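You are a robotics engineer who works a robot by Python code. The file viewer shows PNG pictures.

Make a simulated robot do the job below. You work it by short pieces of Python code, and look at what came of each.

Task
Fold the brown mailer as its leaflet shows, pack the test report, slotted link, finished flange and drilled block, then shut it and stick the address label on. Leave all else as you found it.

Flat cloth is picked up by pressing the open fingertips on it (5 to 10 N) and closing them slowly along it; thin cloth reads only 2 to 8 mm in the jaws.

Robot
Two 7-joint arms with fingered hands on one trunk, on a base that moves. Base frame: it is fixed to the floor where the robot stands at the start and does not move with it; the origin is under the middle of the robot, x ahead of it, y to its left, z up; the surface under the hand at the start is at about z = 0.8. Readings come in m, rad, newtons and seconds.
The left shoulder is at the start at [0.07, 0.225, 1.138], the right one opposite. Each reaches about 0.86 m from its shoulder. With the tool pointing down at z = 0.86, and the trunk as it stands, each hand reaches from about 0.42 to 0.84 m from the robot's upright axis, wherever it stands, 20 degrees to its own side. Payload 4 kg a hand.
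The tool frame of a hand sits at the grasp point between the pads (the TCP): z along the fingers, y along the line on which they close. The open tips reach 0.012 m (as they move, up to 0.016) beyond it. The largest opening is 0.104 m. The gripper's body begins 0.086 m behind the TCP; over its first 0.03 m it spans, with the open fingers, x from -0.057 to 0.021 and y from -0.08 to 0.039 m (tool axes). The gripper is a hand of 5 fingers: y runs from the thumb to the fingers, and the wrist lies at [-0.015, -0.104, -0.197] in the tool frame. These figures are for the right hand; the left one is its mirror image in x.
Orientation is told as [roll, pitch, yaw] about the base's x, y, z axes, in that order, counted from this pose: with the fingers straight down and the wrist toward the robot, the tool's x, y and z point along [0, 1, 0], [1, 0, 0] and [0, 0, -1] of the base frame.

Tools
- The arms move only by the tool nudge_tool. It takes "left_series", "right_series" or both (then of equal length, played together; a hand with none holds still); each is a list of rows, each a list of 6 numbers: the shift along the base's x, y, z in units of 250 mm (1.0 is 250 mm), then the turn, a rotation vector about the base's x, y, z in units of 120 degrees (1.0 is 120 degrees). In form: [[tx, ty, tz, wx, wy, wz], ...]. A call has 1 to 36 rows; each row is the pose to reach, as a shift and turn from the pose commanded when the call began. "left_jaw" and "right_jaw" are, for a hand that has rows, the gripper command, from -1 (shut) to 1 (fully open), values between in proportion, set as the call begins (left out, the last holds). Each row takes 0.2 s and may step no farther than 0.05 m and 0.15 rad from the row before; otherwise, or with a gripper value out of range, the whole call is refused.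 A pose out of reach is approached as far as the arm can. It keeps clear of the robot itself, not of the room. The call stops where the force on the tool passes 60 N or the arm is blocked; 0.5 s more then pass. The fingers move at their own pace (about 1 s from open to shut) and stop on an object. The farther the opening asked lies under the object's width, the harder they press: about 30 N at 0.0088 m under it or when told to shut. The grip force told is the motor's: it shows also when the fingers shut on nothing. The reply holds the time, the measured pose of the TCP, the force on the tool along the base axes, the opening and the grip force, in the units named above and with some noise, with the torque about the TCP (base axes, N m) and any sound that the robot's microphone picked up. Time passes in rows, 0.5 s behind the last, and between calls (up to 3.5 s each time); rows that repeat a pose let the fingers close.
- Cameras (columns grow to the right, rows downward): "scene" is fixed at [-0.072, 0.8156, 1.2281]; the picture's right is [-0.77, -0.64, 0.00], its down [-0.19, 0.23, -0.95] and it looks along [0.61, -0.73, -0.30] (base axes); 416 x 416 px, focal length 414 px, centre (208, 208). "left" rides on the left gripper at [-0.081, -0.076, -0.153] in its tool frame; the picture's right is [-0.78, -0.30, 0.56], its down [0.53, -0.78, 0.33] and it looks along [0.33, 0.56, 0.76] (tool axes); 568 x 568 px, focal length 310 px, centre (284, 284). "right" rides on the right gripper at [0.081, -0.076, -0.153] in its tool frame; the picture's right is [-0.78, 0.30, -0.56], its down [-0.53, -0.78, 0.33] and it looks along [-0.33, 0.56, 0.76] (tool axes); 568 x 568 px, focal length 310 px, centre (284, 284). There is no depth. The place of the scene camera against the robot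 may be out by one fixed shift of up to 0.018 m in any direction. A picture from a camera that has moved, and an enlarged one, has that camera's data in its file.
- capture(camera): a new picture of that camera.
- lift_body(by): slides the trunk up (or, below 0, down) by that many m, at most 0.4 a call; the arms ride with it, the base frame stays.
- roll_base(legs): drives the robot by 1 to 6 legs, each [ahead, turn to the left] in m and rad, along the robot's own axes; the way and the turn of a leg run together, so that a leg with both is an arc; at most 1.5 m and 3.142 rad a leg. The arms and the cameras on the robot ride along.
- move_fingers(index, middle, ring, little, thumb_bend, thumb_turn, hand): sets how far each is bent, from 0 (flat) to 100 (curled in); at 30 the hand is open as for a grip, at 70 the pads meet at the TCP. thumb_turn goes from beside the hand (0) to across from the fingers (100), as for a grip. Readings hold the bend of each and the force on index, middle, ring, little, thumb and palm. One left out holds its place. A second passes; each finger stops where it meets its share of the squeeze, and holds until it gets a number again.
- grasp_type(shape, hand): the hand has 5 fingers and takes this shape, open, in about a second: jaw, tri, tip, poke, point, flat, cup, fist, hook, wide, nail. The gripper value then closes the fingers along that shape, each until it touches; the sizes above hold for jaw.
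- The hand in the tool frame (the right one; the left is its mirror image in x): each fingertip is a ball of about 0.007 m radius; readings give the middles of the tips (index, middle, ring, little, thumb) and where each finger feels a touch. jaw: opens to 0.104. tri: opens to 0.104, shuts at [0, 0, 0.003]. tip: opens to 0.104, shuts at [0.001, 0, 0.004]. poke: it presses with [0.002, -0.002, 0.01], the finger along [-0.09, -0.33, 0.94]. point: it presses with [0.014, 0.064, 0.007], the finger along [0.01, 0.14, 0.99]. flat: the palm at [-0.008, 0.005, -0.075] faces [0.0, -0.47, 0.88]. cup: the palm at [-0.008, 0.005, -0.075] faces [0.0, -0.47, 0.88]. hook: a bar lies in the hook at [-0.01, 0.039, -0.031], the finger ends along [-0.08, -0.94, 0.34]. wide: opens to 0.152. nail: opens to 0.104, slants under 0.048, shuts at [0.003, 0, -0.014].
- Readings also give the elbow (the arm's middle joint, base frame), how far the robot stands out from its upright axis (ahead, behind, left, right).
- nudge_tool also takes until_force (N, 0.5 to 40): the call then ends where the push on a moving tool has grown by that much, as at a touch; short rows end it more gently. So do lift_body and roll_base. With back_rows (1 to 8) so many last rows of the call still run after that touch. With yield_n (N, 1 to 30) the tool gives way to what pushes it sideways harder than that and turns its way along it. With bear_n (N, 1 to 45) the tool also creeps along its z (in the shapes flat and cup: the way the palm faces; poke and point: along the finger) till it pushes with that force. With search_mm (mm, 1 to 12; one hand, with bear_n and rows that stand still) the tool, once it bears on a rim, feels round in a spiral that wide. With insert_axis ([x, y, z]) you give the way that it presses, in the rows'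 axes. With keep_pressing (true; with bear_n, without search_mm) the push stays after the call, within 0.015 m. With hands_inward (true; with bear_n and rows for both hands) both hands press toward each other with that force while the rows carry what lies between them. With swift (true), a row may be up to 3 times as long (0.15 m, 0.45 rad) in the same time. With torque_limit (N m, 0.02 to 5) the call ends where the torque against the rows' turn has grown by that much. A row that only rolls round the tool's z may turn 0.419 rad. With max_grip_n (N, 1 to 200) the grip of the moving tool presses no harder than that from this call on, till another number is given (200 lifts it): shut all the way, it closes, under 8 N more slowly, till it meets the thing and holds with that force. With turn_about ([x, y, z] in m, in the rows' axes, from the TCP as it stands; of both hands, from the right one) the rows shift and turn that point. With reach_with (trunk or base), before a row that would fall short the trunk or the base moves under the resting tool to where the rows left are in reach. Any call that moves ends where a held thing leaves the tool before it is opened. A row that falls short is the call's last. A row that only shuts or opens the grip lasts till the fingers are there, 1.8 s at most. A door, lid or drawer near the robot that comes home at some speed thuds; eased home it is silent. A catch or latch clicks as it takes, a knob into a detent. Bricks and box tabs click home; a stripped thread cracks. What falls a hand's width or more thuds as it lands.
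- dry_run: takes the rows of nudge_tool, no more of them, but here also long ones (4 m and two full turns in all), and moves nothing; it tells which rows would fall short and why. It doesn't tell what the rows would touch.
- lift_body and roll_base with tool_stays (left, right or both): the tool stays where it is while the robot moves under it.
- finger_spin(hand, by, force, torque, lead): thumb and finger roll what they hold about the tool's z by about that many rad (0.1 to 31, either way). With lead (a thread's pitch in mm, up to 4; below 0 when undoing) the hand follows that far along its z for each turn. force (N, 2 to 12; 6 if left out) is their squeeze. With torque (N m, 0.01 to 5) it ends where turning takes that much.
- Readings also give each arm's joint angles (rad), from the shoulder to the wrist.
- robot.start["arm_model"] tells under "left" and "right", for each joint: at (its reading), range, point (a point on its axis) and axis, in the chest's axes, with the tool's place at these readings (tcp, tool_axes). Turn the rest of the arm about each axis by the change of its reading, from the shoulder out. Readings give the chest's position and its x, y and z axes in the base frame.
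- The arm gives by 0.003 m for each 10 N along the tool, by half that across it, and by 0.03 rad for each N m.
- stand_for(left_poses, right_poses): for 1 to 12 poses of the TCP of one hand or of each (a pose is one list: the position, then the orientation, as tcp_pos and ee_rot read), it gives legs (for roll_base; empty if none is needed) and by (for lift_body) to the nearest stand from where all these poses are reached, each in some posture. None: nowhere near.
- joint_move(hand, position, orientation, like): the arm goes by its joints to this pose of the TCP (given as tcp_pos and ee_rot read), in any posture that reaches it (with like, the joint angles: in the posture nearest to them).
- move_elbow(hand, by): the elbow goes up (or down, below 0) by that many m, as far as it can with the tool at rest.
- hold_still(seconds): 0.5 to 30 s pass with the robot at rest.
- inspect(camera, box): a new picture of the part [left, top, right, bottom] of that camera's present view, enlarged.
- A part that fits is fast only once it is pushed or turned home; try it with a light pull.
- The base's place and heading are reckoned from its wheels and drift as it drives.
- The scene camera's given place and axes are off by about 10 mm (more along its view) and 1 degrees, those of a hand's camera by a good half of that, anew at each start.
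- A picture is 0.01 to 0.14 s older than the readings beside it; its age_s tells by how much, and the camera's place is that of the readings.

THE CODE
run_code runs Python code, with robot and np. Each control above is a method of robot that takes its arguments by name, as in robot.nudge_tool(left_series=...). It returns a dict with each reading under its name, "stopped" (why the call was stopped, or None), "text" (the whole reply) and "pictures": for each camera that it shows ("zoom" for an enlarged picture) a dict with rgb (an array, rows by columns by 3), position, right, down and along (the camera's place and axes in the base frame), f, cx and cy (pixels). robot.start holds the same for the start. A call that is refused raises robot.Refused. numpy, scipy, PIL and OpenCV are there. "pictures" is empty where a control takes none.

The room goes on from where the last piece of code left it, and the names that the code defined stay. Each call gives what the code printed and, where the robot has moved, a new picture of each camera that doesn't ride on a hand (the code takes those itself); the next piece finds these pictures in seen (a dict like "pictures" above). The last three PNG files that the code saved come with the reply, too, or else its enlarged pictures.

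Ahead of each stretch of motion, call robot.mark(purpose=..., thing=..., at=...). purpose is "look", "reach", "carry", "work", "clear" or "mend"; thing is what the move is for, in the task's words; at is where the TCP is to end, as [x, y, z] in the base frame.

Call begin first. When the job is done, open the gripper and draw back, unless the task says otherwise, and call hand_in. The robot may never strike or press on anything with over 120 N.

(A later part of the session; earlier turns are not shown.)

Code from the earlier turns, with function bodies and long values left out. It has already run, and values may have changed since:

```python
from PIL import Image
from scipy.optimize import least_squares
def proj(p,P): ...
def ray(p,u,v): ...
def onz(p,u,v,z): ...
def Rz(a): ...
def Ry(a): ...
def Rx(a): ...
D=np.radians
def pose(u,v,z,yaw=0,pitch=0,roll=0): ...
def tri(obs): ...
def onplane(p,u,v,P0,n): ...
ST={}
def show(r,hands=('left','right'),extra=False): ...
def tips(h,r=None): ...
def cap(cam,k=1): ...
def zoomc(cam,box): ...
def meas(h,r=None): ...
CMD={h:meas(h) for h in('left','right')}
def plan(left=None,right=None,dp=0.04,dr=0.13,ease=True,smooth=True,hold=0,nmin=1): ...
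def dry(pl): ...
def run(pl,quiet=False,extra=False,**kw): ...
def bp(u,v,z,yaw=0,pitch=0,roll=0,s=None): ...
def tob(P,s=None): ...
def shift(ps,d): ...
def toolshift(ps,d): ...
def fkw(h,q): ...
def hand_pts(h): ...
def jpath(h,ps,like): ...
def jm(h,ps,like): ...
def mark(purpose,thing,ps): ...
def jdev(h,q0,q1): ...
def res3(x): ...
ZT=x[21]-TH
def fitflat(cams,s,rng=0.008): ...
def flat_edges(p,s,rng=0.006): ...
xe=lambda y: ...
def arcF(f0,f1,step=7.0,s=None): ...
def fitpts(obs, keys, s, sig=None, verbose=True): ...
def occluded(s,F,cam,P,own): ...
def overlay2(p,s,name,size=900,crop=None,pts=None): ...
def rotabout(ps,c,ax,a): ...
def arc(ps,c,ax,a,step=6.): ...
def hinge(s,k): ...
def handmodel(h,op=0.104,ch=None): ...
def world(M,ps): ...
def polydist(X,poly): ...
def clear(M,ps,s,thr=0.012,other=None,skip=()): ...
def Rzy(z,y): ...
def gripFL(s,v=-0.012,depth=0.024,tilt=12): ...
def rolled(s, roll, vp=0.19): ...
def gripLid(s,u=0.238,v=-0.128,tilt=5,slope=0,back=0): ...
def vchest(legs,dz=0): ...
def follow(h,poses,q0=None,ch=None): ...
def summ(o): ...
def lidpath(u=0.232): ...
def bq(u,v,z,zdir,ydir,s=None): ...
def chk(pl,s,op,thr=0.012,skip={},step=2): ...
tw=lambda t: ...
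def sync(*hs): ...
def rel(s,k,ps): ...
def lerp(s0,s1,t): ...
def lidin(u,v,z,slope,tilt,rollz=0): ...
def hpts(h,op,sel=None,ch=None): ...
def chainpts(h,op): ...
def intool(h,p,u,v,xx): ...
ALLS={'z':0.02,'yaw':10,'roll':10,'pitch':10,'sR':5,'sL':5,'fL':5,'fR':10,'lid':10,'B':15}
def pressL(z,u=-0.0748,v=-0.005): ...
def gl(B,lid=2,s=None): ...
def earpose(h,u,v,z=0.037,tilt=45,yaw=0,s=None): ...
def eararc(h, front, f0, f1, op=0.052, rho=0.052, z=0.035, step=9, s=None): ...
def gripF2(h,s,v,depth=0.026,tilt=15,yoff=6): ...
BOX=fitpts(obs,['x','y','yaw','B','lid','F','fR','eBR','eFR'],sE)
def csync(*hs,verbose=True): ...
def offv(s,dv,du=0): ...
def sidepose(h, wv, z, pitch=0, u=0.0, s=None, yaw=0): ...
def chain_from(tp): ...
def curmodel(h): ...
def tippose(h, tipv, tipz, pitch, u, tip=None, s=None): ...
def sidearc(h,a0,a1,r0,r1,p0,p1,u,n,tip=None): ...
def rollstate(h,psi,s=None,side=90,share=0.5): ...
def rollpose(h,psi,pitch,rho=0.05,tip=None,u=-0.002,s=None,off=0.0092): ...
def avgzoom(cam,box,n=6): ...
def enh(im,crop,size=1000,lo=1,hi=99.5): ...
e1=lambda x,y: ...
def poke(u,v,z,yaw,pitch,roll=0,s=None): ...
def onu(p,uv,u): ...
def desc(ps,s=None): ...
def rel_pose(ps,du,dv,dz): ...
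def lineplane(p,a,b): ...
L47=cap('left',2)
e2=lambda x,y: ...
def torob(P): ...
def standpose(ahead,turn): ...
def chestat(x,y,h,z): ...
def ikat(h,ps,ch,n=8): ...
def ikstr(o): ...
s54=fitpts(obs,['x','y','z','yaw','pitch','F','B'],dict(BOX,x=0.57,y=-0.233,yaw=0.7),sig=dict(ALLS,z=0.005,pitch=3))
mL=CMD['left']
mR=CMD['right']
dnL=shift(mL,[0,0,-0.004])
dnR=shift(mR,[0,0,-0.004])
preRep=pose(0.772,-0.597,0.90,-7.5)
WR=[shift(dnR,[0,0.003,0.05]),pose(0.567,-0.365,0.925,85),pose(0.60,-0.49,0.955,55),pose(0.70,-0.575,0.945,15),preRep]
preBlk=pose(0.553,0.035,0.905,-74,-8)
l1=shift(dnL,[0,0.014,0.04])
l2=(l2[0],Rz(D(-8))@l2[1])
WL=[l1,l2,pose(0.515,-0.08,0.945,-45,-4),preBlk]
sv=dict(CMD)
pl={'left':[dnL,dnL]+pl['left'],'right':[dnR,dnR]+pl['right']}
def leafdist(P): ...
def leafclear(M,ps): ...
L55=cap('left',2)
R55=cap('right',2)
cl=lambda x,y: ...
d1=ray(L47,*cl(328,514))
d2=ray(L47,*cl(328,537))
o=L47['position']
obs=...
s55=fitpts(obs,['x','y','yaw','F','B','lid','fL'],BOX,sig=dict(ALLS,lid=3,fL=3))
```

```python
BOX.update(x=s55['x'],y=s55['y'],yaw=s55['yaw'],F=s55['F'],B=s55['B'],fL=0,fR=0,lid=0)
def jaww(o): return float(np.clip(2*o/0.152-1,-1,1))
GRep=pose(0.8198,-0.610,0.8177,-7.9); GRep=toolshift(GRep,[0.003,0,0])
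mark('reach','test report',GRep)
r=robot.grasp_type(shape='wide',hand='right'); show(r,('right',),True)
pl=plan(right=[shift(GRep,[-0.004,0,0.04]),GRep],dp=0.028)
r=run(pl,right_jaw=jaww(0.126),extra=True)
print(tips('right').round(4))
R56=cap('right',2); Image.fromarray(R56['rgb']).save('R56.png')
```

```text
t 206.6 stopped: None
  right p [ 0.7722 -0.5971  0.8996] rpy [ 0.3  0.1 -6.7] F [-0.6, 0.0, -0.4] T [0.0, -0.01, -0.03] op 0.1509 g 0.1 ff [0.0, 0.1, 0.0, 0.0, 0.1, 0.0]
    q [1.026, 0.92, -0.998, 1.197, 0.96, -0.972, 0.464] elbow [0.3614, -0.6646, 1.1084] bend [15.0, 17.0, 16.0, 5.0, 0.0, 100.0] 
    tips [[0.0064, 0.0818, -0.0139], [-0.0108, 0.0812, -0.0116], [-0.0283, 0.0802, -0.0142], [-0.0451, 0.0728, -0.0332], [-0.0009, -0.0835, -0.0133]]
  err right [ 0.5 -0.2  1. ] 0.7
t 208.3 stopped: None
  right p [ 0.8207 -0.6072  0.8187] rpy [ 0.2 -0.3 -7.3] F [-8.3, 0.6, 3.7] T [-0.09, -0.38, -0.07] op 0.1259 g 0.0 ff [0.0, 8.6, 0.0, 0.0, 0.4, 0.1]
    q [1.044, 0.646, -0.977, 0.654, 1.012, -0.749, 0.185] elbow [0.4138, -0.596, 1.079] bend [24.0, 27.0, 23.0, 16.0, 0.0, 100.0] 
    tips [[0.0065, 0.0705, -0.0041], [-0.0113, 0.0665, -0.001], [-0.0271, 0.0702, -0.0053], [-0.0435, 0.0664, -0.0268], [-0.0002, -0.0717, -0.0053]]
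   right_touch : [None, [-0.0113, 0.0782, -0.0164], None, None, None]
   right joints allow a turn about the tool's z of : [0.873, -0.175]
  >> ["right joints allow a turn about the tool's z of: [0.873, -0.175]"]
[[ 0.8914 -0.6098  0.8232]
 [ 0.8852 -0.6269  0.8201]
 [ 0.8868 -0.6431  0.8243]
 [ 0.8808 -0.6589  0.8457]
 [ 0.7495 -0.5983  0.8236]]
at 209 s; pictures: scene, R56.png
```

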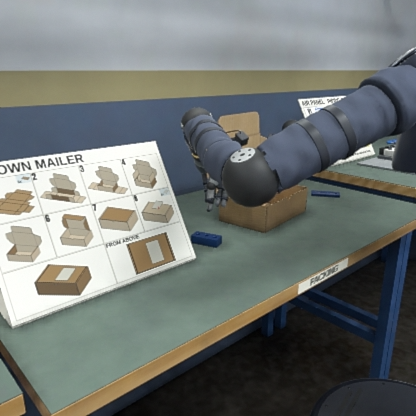

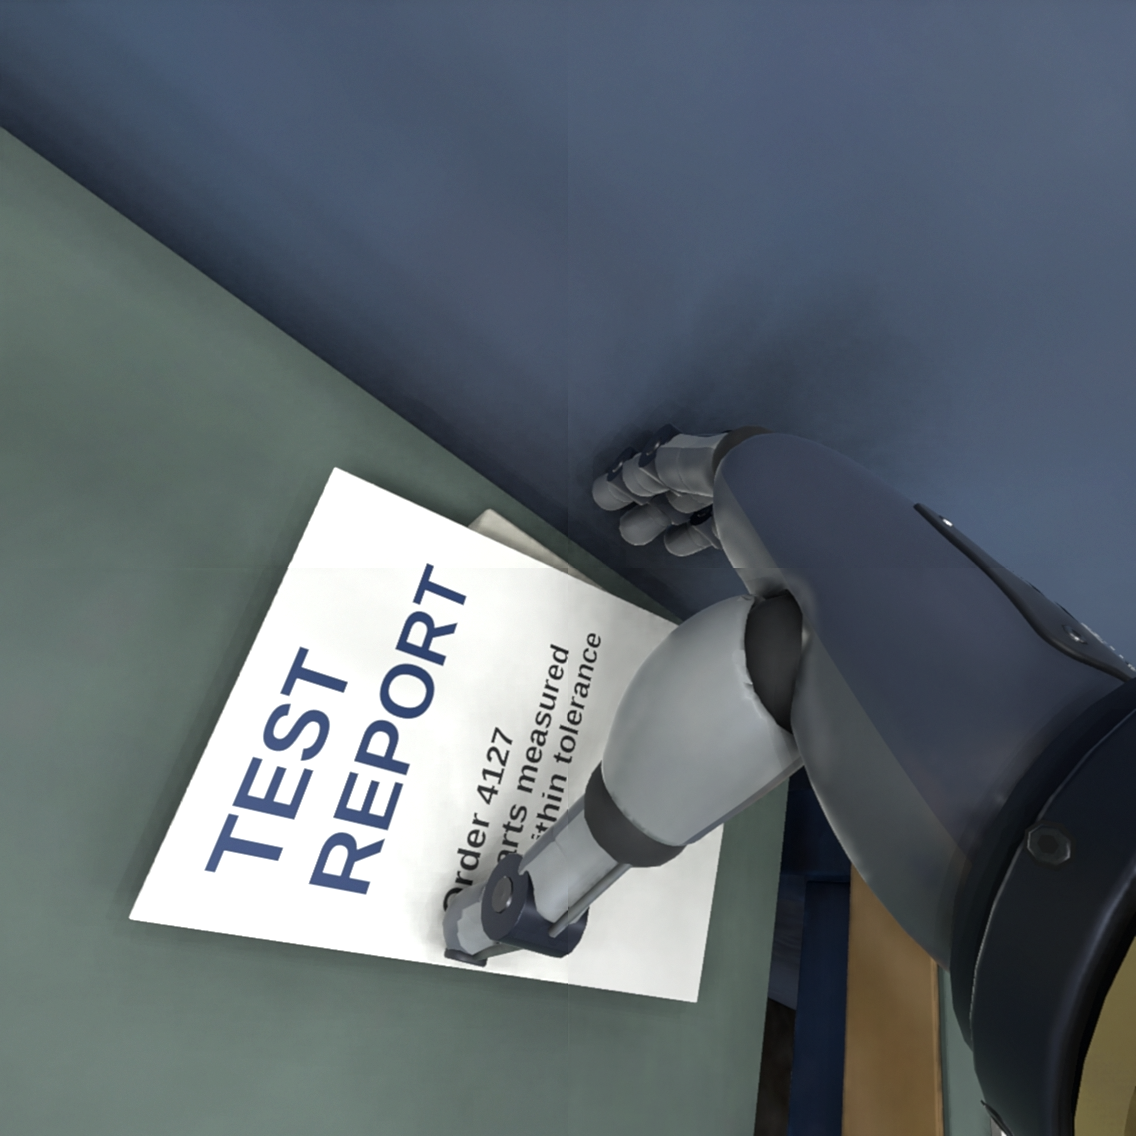

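```python
def fitrect(obs,x0,hw=0.0525,hl=0.074,lines=()):
    def T(x): return Rz(x[3])@Ry(x[4])@Rx(x[5]),x[:3]
    def f(x):
        R_,t=T(x); r_=[]
        for p_,c,uv in obs: r_+=list(proj(p_,R_@[c[0]*hw,c[1]*hl,0]+t)-uv)
        for p_,c0,c1,uv in lines:
            a,b=[proj(p_,R_@[c[0]*hw,c[1]*hl,0]+t) for c in (c0,c1)]; n=np.array([b[1]-a[1],a[0]-b[0]]); r_.append((np.array(uv)-a)@n/np.linalg.norm(n))
        return r_
    o=least_squares(f,x0); R_,t=T(o.x); print('centre',t.round(4),'ypr',np.degrees(o.x[3:]).round(1),'res',np.round(o.fun,1))
    for c in ((1,1),(-1,1),(-1,-1),(1,-1)): print('  ',c,(R_@[c[0]*hw,c[1]*hl,0]+t).round(4))
    return R_,t
RRep,tRep=fitrect([(R56,(1,1),(335,467)),(R56,(-1,1),(130,917)),(R56,(-1,-1),(697,1002))],[0.79,-0.6,0.815,-0.1,-0.2,0],lines=[(R56,(1,1),(1,-1),(677,623)),(R56,(-1,-1),(1,-1),(723,826))])
print('riser corner',[onz(R56,489,509,z).round(4) for z in (0.812,0.814)],onz(R56,467,526,0.814).round(4),onz(R56,600,585,0.814).round(4))
print('table back edge',[onz(R56,*uv,ZT).round(3) for uv in [(0,127),(400,413),(680,620)]])
Zc=avgzoom('scene',[235,150,295,210],2); enh(Zc['rgb'],(0,0,416,416),800).save('e3.png')
L56=zoomc('left',[120,0,215,95]); Image.fromarray(L56['rgb']).save('e1.png')
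print(r['text'])
```

```text
centre [ 0.7925 -0.6012  0.8227] ypr [  3.2 -10.2  -2.1] res [-0.  -0.1 -0.2 -0.  -0.1 -0.5  0.8  0.7]
   (1, 1) [ 0.8405 -0.5245  0.8292]
   (-1, 1) [ 0.7373 -0.5302  0.8107]
   (-1, -1) [ 0.7446 -0.6779  0.8161]
   (1, -1) [ 0.8478 -0.6722  0.8347]
riser corner [array([ 0.8651, -0.5723,  0.812 ]), array([ 0.8636, -0.5717,  0.814 ])] [ 0.8538 -0.5667  0.814 ] [ 0.8584 -0.6188  0.814 ]
table back edge [array([ 0.906, -0.41 ,  0.8  ]), array([ 0.891, -0.535,  0.8  ]), array([ 0.872, -0.668,  0.8  ])]
time: 208.3
left_tcp_pos: [0.5521, 0.0353, 0.9055]
left_ee_rot: [0.002, 0.145, -1.28]
left_ft_force: [-0.2, -0.6, -0.1]
left_ft_torque: [-0.03, 0.0, -0.01]
left_opening: 0.0612
left_gripper_force: 0.0
left_shape: wide
left_bend: [46.0, 47.0, 46.0, 47.0, 47.0, 100.0]
left_finger forces: [0.0, 0.0, 0.0, 0.0, 0.0, 0.0]
left_fingertips: [[-0.0054, 0.0377, 0.0041], [0.012, 0.0367, 0.0043], [0.0285, 0.0375, -0.0003], [0.0419, 0.0391, -0.0132], [0.0001, -0.0378, 0.0017]]
left_joint angles: [0.859, 0.845, -0.871, 1.737, 1.45, -1.358, -0.67]
left_elbow: [0.2831, 0.2711, 1.0661]
right_tcp_pos: [0.8207, -0.6072, 0.8187]
right_ee_rot: [0.004, -0.006, -0.128]
right_ft_force: [-8.3, 0.6, 3.7]
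right_ft_torque: [-0.09, -0.38, -0.07]
right_opening: 0.1259
right_gripper_force: 0.0
right_shape: wide
right_bend: [24.0, 27.0, 23.0, 16.0, 0.0, 100.0]
right_finger forces: [0.0, 8.6, 0.0, 0.0, 0.4, 0.1]
right_fingertips: [[0.0065, 0.0705, -0.0041], [-0.0113, 0.0665, -0.001], [-0.0271, 0.0702, -0.0053], [-0.0435, 0.0664, -0.0268], [-0.0002, -0.0717, -0.0053]]
right_touch: [-, [-0.0113, 0.0782, -0.0164], -, -, -]
right_joint angles: [1.044, 0.646, -0.977, 0.654, 1.012, -0.749, 0.185]
right_elbow: [0.4138, -0.596, 1.079]
right joints allow a turn about the tool's z of: [0.873, -0.175]
trunk travel left (down, up): [-0.702, 0.238]
robot x, y, heading: [0.0735, -0.2061, 0.077]
stands out: [0.797, 0.27, 0.542, 0.523]
chest position: [0.0671, -0.2065, 1.2069]
chest axes: [[0.9971, 0.0767, 0.0015], [-0.0767, 0.9971, -0.0004], [-0.0015, 0.0003, 1.0]]
at 209 s; pictures: e3.png, e1.png
```

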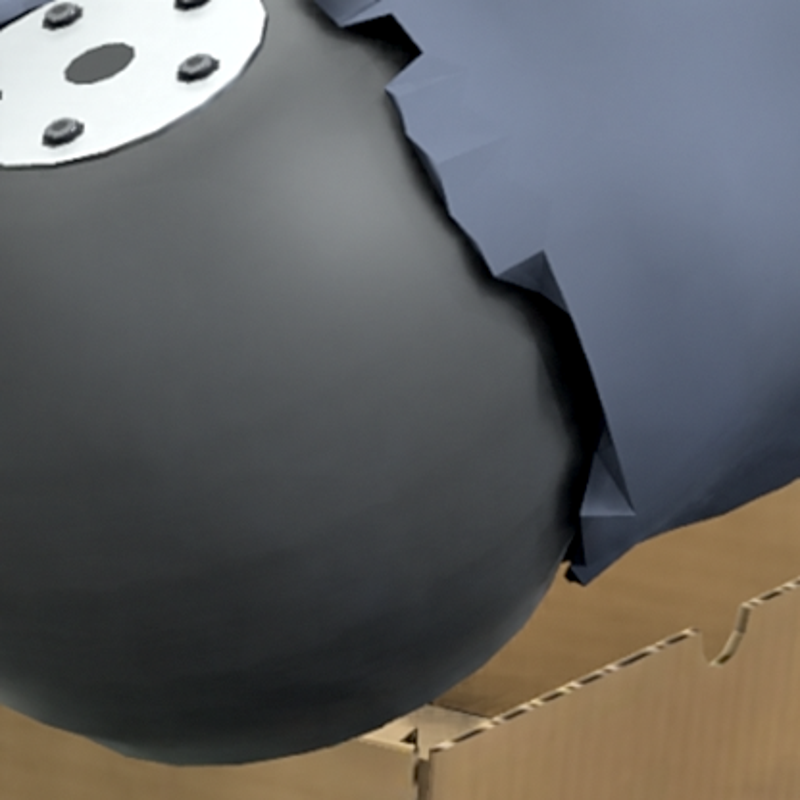

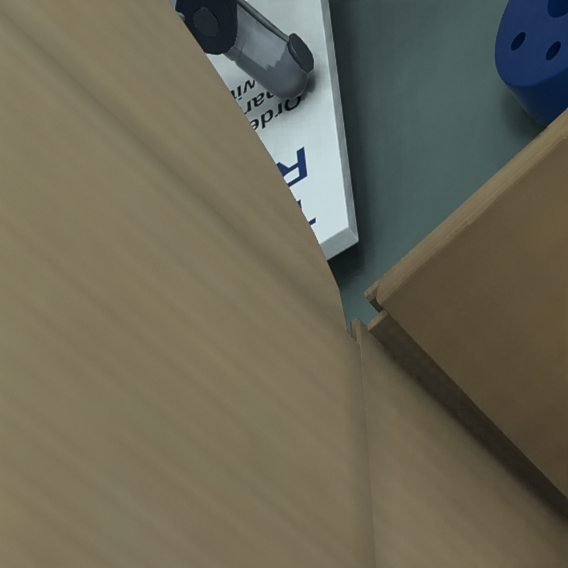

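```python
csync('right')
P1=pose(0.814,-0.606,0.830,-6); P2=pose(0.803,-0.603,0.838,-2); P3=pose(0.793,-0.599,0.842,1)
mark('mend','test report',P3)
r=run({'right':[P1,P2,P3]},extra=True)
print(tips('right').round(4))
R57=cap('right',2); Image.fromarray(R57['rgb']).save('R57.png')
L57=zoomc('left',[120,0,215,95]); Image.fromarray(L57['rgb']).save('e1.png')
```

```text
cmd-meas right [ 0.4  0.  -0.9] [ 0.2  0.3 -0. ]
  err right [0.5 0.1 0.8] 0.4
t 209.7 stopped: None
  right p [ 0.7935 -0.5989  0.8428] rpy [0.2 0.1 1.3] F [-0.2, 0.0, -0.2] T [0.03, 0.02, 0.01] op 0.1273 g 0.2 ff [0.1, 0.0, 0.0, 0.1, 0.1, 0.0]
    q [0.983, 0.791, -0.955, 0.925, 1.08, -0.82, 0.117] elbow [0.3817, -0.6316, 1.0826] bend [24.0, 24.0, 23.0, 16.0, 0.0, 100.0] 
    tips [[0.0065, 0.0705, -0.0041], [-0.0112, 0.0709, -0.0034], [-0.0271, 0.0702, -0.0053], [-0.0435, 0.0664, -0.0268], [0.0002, -0.0708, -0.005]]
   right joints allow a turn about the tool's z of : [1.396, -0.524]
  >> ["right joints allow a turn about the tool's z of: [1.396, -0.524]"]
[[ 0.8638 -0.5908  0.8469]
 [ 0.8646 -0.6085  0.8461]
 [ 0.8643 -0.6244  0.8479]
 [ 0.8609 -0.641   0.8694]
 [ 0.7227 -0.6003  0.8479]]
at 210 s; pictures: scene, R57.png, e1.png
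```

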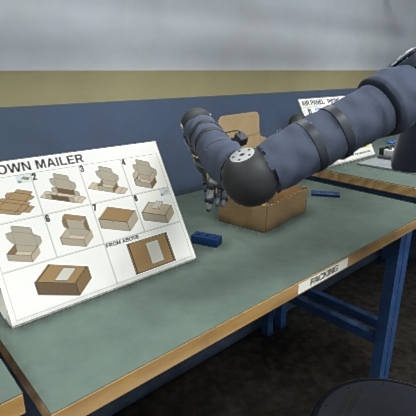

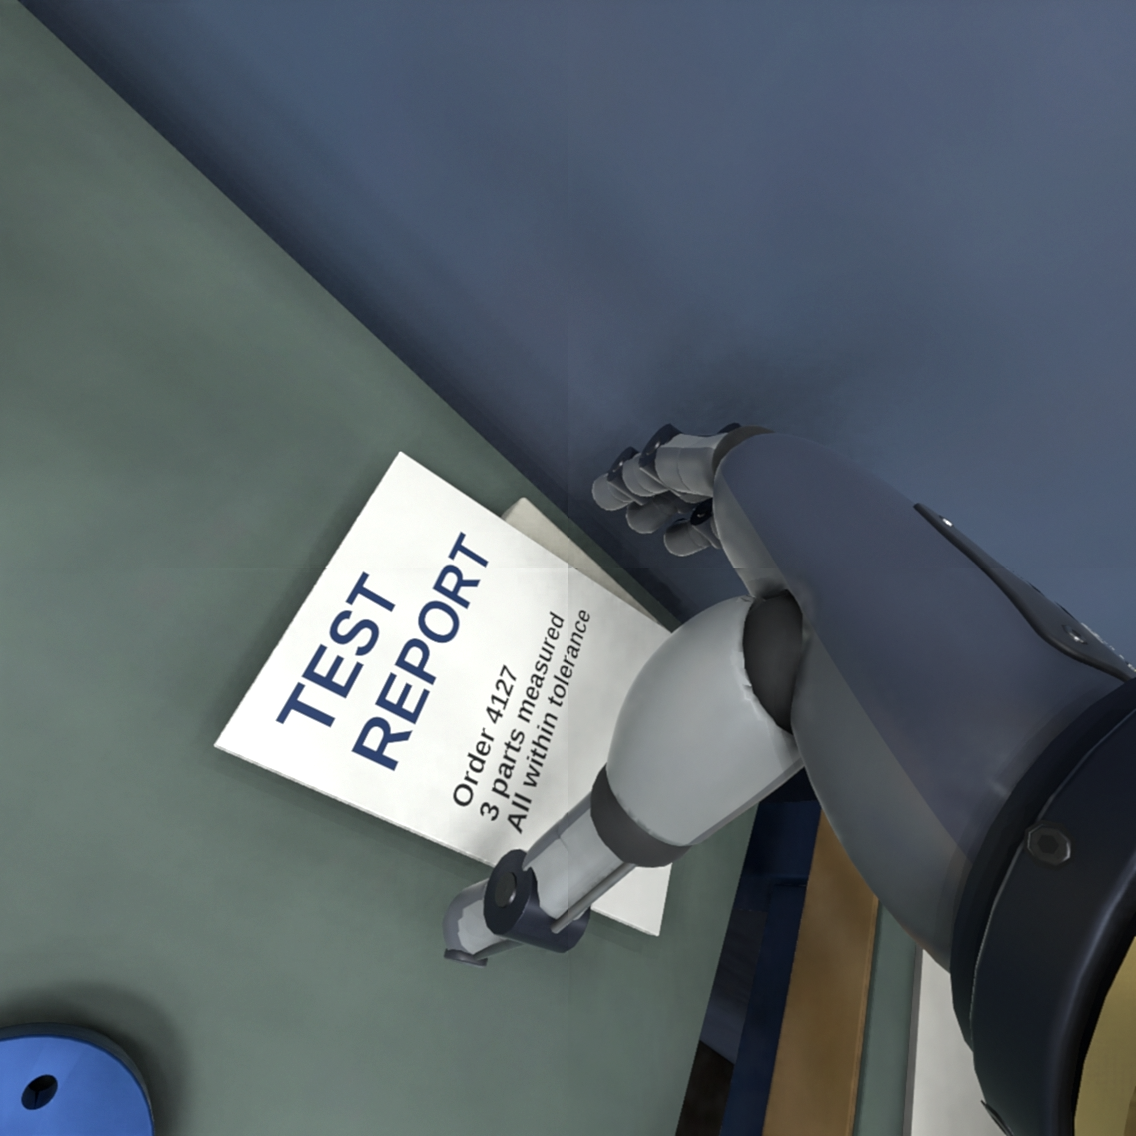

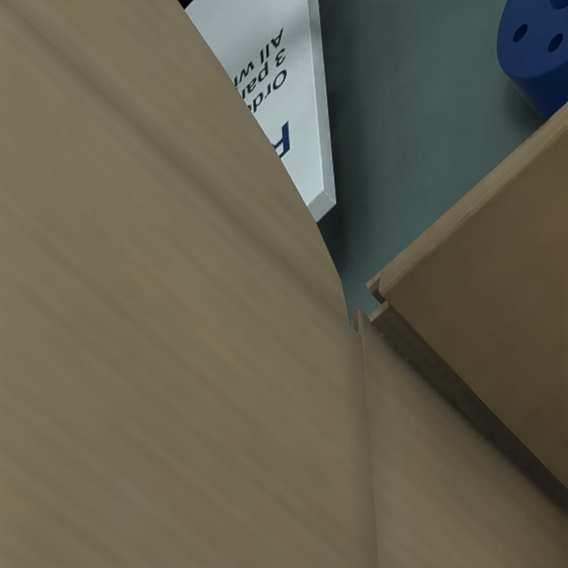

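```python
RRep,tRep=fitrect([(R57,(1,1),(401,452)),(R57,(-1,1),(215,744)),(R57,(-1,-1),(657,934))],[0.79,-0.6,0.818,0.05,0,0],lines=[(R57,(1,1),(1,-1),(670,630)),(R57,(-1,-1),(1,-1),(670,870))])
for z in (0.818,0.820,0.822):
    A,B,C=[onz(R57,*uv,z) for uv in [(401,452),(215,744),(657,934)]]; print(z,np.linalg.norm(A-B).round(4),np.linalg.norm(B-C).round(4),((A+C)/2).round(4),np.degrees(np.arctan2(*(A-B)[1::-1])).round(1),np.degrees(np.arctan2(*(B-C)[1::-1])).round(1))
print(tri([(R57,(215,744)),(L57,(323,190))]),tri([(R56,(130,917)),(L56,(348,226))]))
print('riser corner',tri([(R56,(489,509)),(R57,(523,498))]))
```

```text
centre [ 0.7933 -0.6009  0.8197] ypr [ 2.9 -1.1 -0.7] res [-0.6 -0.2  0.5 -0.1  0.1  0.6 -0.3 -0.4]
   (1, 1) [ 0.8419 -0.5243  0.8198]
   (-1, 1) [ 0.7371 -0.5297  0.8178]
   (-1, -1) [ 0.7447 -0.6775  0.8196]
   (1, -1) [ 0.8495 -0.6721  0.8216]
0.818 0.1064 0.1494 [ 0.7942 -0.6016  0.818 ] 2.8 93.1
0.82 0.1053 0.1478 [ 0.7933 -0.6007  0.82  ] 2.8 93.1
0.822 0.1041 0.1461 [ 0.7924 -0.5999  0.822 ] 2.8 93.1
(array([ 0.7371, -0.5294,  0.8189]), [0.0002826801851270029, 0.0002826801851269502]) (array([ 0.7373, -0.5303,  0.8094]), [3.40617892926534e-05, 3.406178929253444e-05])
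riser corner (array([ 0.863 , -0.5712,  0.8144]), [0.0004274457391939359, 0.00042744573919375404])
at 210 s; pictures: none, as the robot has not moved
```

```python
GRep=pose(0.7978,-0.6035,0.8145,-6.5,-2)
T=np.array(ST['right_fingertips']); print((T@GRep[1].T+GRep[0]).round(4))
mark('reach','test report',GRep)
mid=(np.r_[GRep[0][:2],0.833],Rz(D(2))@GRep[1])
r=run({'right':[mid,shift(GRep,[0,0,0.008]),GRep]},until_force=4,extra=True)
print(tips('right').round(4))
R58=cap('right',2); Image.fromarray(R58['rgb']).save('R58.png')
```

```text
[[ 0.8687 -0.605   0.8161]
 [ 0.8671 -0.6227  0.8154]
 [ 0.8646 -0.6384  0.8173]
 [ 0.8597 -0.6543  0.839 ]
 [ 0.7277 -0.5953  0.822 ]]
  err right [-0.1  1.4 -0.9] 0.5
t 211.4 stopped: None
  right p [ 0.7977 -0.6021  0.8136] rpy [ 0.1  2.2 -6.1] F [0.1, 0.4, -1.2] T [-0.02, -0.03, -0.04] op 0.1257 g 0.2 ff [0.1, 0.1, 0.1, 0.0, 0.1, 0.0]
    q [1.009, 0.723, -1.021, 0.801, 1.023, -0.798, 0.255] elbow [0.3937, -0.612, 1.0797] bend [24.0, 24.0, 23.0, 16.0, 0.0, 100.0] 
    tips [[0.0065, 0.0705, -0.0041], [-0.0107, 0.071, -0.0019], [-0.0271, 0.0702, -0.0053], [-0.0435, 0.0664, -0.0268], [0.0001, -0.0712, -0.0035]]
   right joints allow a turn about the tool's z of : [1.047, -0.524]
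  >> ["right joints allow a turn about the tool's z of: [1.047, -0.524]"]
[[ 0.8686 -0.6031  0.815 ]
 [ 0.8672 -0.6203  0.8127]
 [ 0.8648 -0.6365  0.8161]
 [ 0.8601 -0.6525  0.8377]
 [ 0.7271 -0.5945  0.8199]]
at 211 s; pictures: scene, R58.png
```

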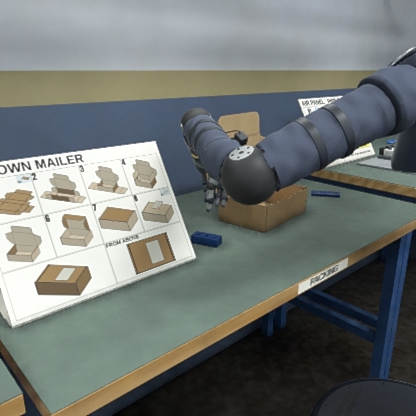

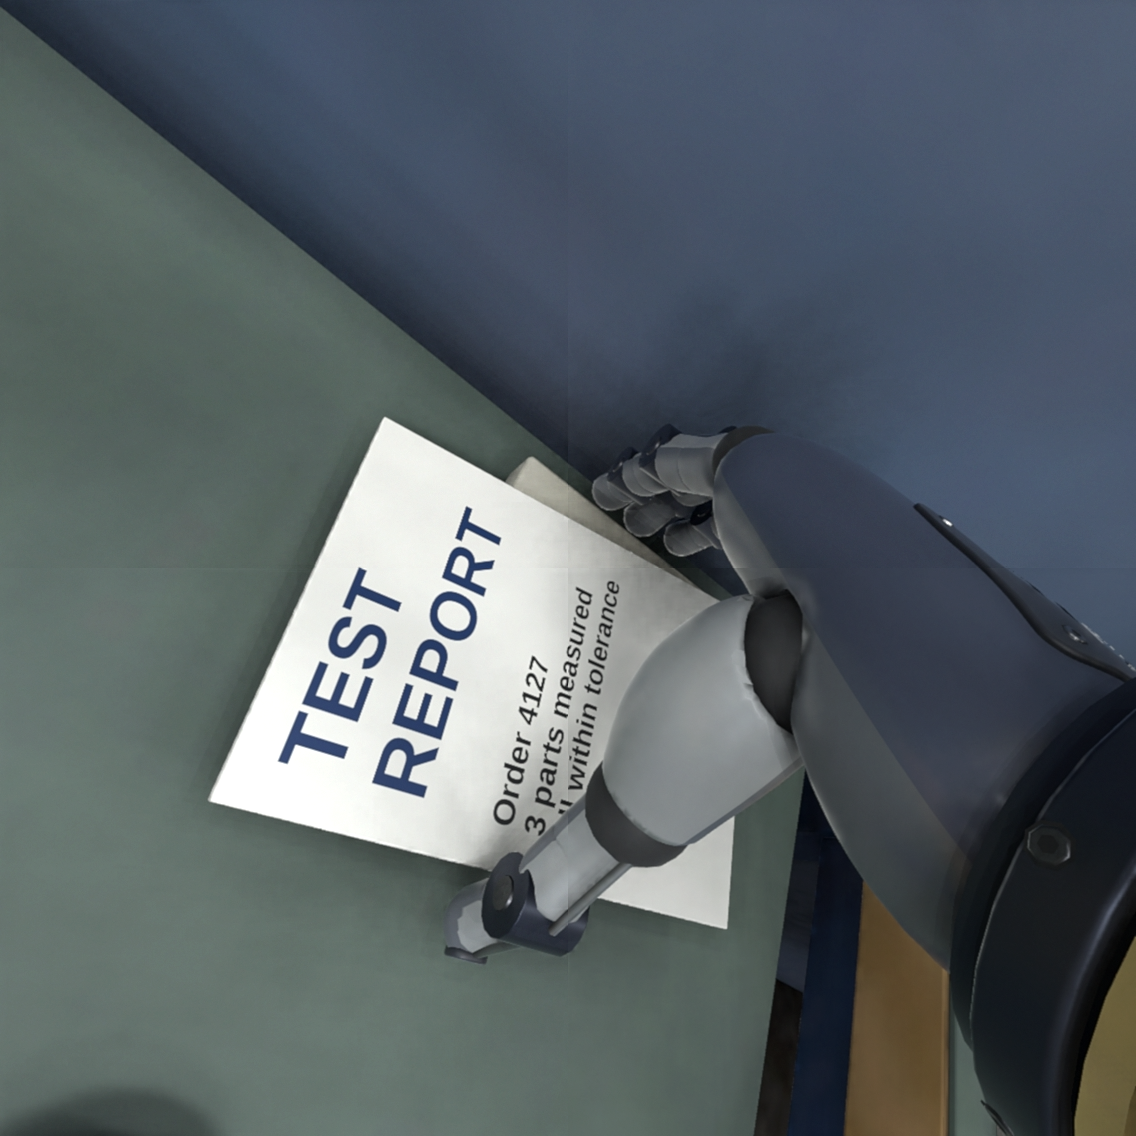

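```python
r=robot.move_fingers(thumb_bend=52,hand='right'); show(r,('right',),True)
print(tips('right').round(4))
R59=cap('right',2); Image.fromarray(R59['rgb']).save('R59.png')
L59=zoomc('left',[120,0,215,95]); Image.fromarray(L59['rgb']).save('e1.png')
```

```text
t 212.6 stopped: None
  right p [ 0.7976 -0.6023  0.8134] rpy [ 0.1  2.2 -6.1] F [0.5, 0.1, -1.2] T [0.03, -0.01, 0.04] op 0.1075 g 1.9 ff [0.0, 0.1, 1.6, 0.1, 1.7, 0.1]
    q [1.007, 0.723, -1.021, 0.801, 1.023, -0.798, 0.253] elbow [0.3937, -0.612, 1.0797] bend [24.0, 24.0, 21.0, 16.0, 32.0, 100.0] 
    tips [[0.0065, 0.0705, -0.0041], [-0.0107, 0.071, -0.0019], [-0.0279, 0.0727, -0.0071], [-0.0435, 0.0664, -0.0268], [-0.0109, -0.0521, 0.0008]]
   right_touch : [None, None, [-0.0285, 0.0673, -0.0087], None, [-0.0077, -0.0448, -0.0046]]
[[ 0.8685 -0.6033  0.8148]
 [ 0.8671 -0.6205  0.8125]
 [ 0.8672 -0.6378  0.8176]
 [ 0.86   -0.6527  0.8375]
 [ 0.7446 -0.6076  0.8146]]
at 213 s; pictures: scene, R59.png, e1.png
```

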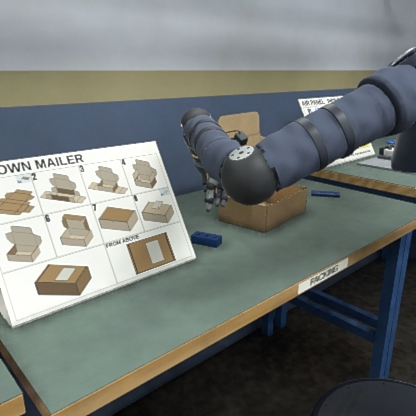

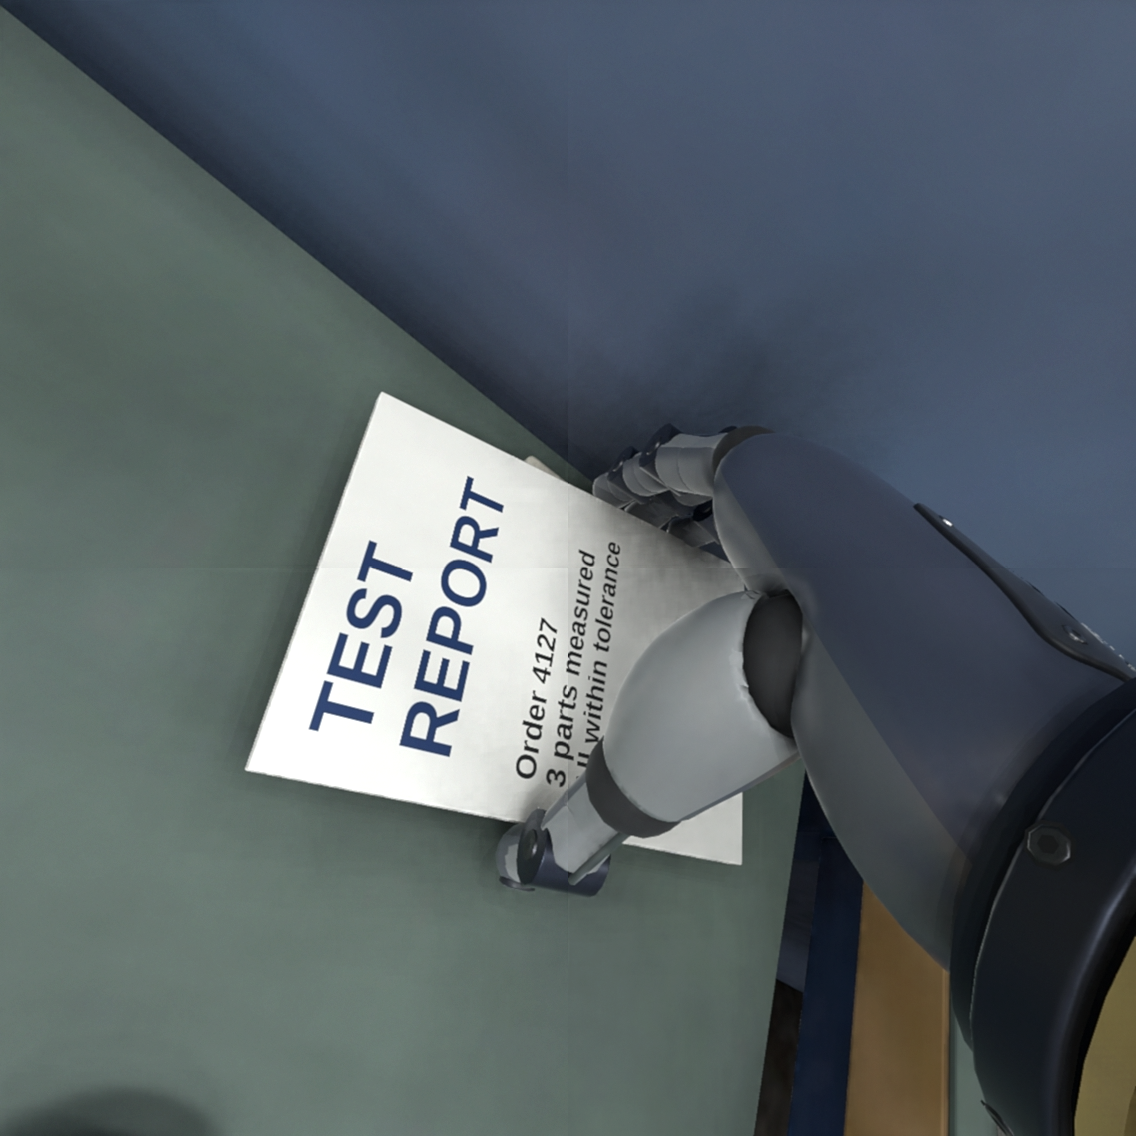

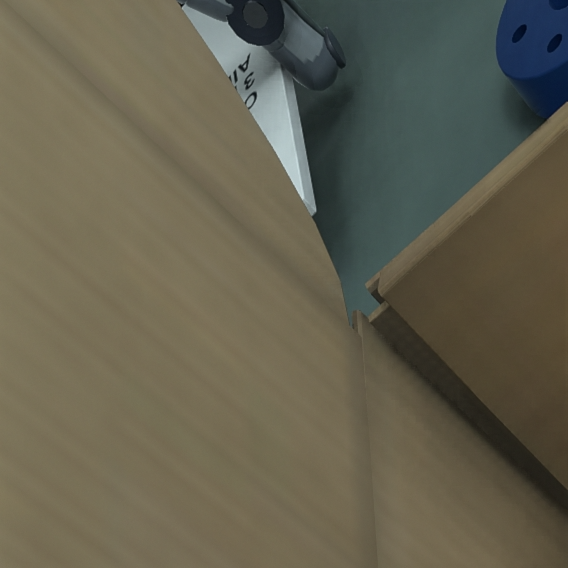

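```python
r=robot.move_fingers(index=40,middle=40,ring=36,thumb_bend=54,hand='right'); show(r,('right',),True)
print(tips('right').round(4))
R60=cap('right',2); Image.fromarray(R60['rgb']).save('R60.png')
```

```text
t 213.7 stopped: None
  right p [ 0.7978 -0.6021  0.8138] rpy [ 0.2  2.  -6.1] F [0.6, 0.5, 0.7] T [0.04, -0.07, -0.01] op 0.1002 g 14.9 ff [7.8, 7.1, 0.5, 0.0, 14.9, 0.0]
    q [1.007, 0.723, -1.019, 0.805, 1.023, -0.796, 0.255] elbow [0.3949, -0.6164, 1.0788] bend [38.0, 37.0, 32.0, 16.0, 36.0, 100.0] 
    tips [[0.0062, 0.0486, 0.0029], [-0.0103, 0.0499, 0.003], [-0.0287, 0.0573, -0.0012], [-0.0435, 0.0664, -0.0268], [-0.0078, -0.065, -0.0021]]
   right_touch : [[0.0063, 0.0455, -0.0031], [-0.0121, 0.0494, -0.0038], [-0.0292, 0.0523, -0.0042], None, [-0.0058, -0.0584, -0.0067]]
[[ 0.8467 -0.6011  0.8092]
 [ 0.8462 -0.6176  0.809 ]
 [ 0.8517 -0.6367  0.8129]
 [ 0.8601 -0.6526  0.8381]
 [ 0.7325 -0.603   0.8181]]
at 214 s; pictures: scene, R60.png
```

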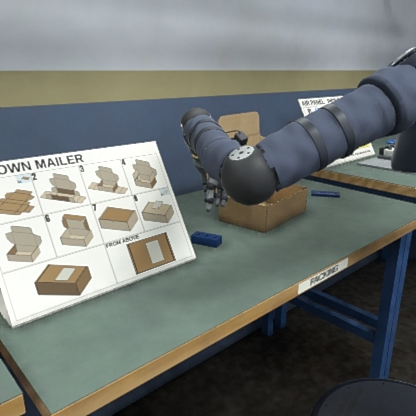

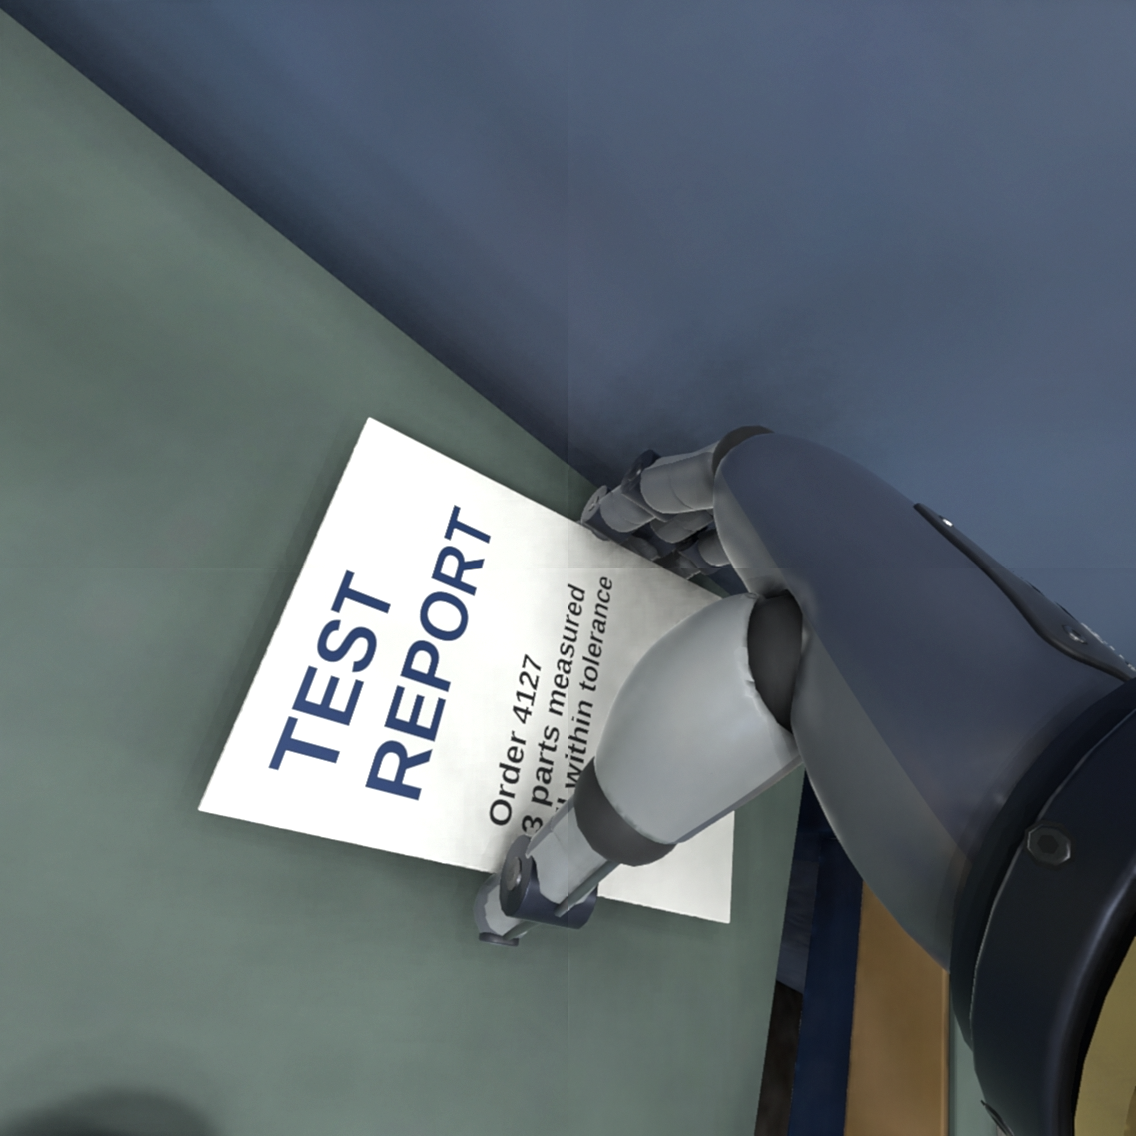

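```python
RRep,tRep=fitrect([(R60,(1,1),(369,417)),(R60,(-1,1),(199,809)),(R60,(-1,-1),(730,922))],[0.79,-0.6,0.818,0.0,0,0],lines=[(R60,(1,1),(1,-1),(720,598)),(R60,(-1,-1),(1,-1),(734,815))])
pm,Rm_=meas('right'); relRep=(Rm_.T@(tRep-pm),Rm_.T@RRep); print('in tool',relRep[0].round(4))
csync('right')
MRr=curmodel('right')
def withcard(M,rel_,hw=0.0525,hl=0.074):
    pts=[rel_[1]@[a*hw,b*hl,-0.002]+rel_[0] for a in np.linspace(-1,1,5) for b in np.linspace(-1,1,7) if abs(a)==1 or abs(b)==1]
    return np.vstack([M[0],np.c_[np.array(pts),np.full(len(pts),0.002)]]),list(M[1])+['card']*len(pts)
MC=withcard(MRr,relRep)
def placeRep(u,v,z,yaw=0):
    Rw=Rz(D(BOX['yaw']+yaw)); R_=Rw@relRep[1].T; return bp(u,v,z)[0]-R_@relRep[0],R_
PRep=placeRep(-0.002,0.0,0.020); print(desc(PRep),tob(np.array(ST['right_fingertips'])@PRep[1].T+PRep[0]).round(4))
for du in (-0.004,0,0.004): print(du,clear(MC,rel_pose(PRep,du,0,0),BOX,0.012))
overRep=rel_pose(PRep,-0.002,0,0.085)
P0=CMD['right']
W=[shift(P0,[-0.002,0,0.03]),(np.array([0.73,-0.585,0.895]),P0[1]),(np.array([0.60,-0.51,0.925]),PRep[1]),(np.array([0.562,-0.36,0.925]),PRep[1]),overRep]
pl=plan(right=W,dp=0.036)
chk(pl,BOX,{'left':0.06,'right':MC},thr=0.015,step=1)
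```

```text
centre [ 0.7925 -0.597   0.8214] ypr [ 4.4  1.2 -0.4] res [-0.5 -0.1  0.4 -0.1  0.   0.5 -0.3 -0.3]
   (1, 1) [ 0.8392 -0.5192  0.8198]
   (-1, 1) [ 0.7345 -0.5272  0.8221]
   (-1, -1) [ 0.7458 -0.6748  0.823 ]
   (1, -1) [ 0.8504 -0.6668  0.8208]
in tool [ 0.0045 -0.0061 -0.0074]
  cmd-meas right [-0.1 -1.5  0.7] [-0.1  0.1 -0.3]
p [ 0.003 -0.005  0.012] z [-0.01  0.02 -1.  ] y [ 0.98 -0.18 -0.02] [[ 0.052  -0.0081  0.0089]
 [ 0.0503 -0.0246  0.0086]
 [ 0.0543 -0.0441  0.0124]
 [ 0.0608 -0.0607  0.0376]
 [-0.0622 -0.0014  0.0154]]
-0.004 table:midtip 2, base:midtip -1, F:thumbtip 5
0 table:midtip 2, base:midtip -1, F:thumbtip 9, B:mid1 11
0.004 table:midtip 2, base:midtip -1, B:mid1 7
right 18 rows ('margin 0.28 err 0.0000 step 0.21', array([ 1.02,  0.75, -1.01,  0.86,  1.  , -0.84,  0.28]), array([ 1.28,  0.49, -1.61,  1.96,  0.64, -1.6 ,  1.73]))
at 214 s; pictures: scene
```

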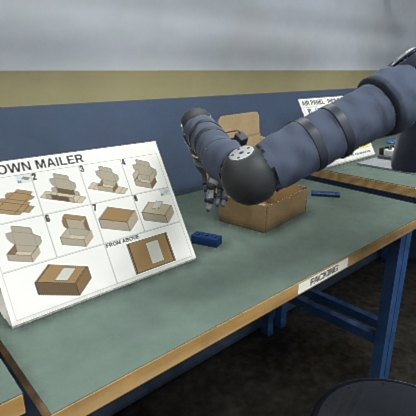

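```python
mark('carry','test report',PRep)
r=run(pl,extra=True)
R61=cap('right',2); Image.fromarray(R61['rgb']).save('R61.png')
L61=cap('left',2); Image.fromarray(L61['rgb']).save('L61.png')
```

```text
resync right 0.3734 0.049
t 215.2 stopped: stopped in row 6 (right hand): the held thing left the tool; the commanded pose is now the measured one
  right p [ 0.7167 -0.5794  0.9003] rpy [-0.1  1.8 -6.7] F [1.0, -0.2, -1.6] T [0.0, 0.06, -0.02] op 0.0826 g 0.0 ff [0.0, 0.0, 0.1, 0.1, 0.0, 0.0]
    q [0.92, 1.054, -0.965, 1.496, 0.915, -1.051, 0.635] elbow [0.3235, -0.6924, 1.1098] bend [40.0, 41.0, 38.0, 16.0, 37.0, 100.0] 
    tips [[0.0063, 0.0461, 0.0034], [-0.0114, 0.0454, 0.0031], [-0.0278, 0.0491, 0.0005], [-0.0435, 0.0664, -0.0268], [-0.0094, -0.051, 0.0027]]
   right joints allow a turn about the tool's z of : [2.094, -1.571]
  >> ["right joints allow a turn about the tool's z of: [2.094, -1.571]", 'stopped in row 6 (right hand): the held thing left the tool; the commanded pose is now the measured one']
at 215 s; pictures: scene, R61.png, L61.png
```

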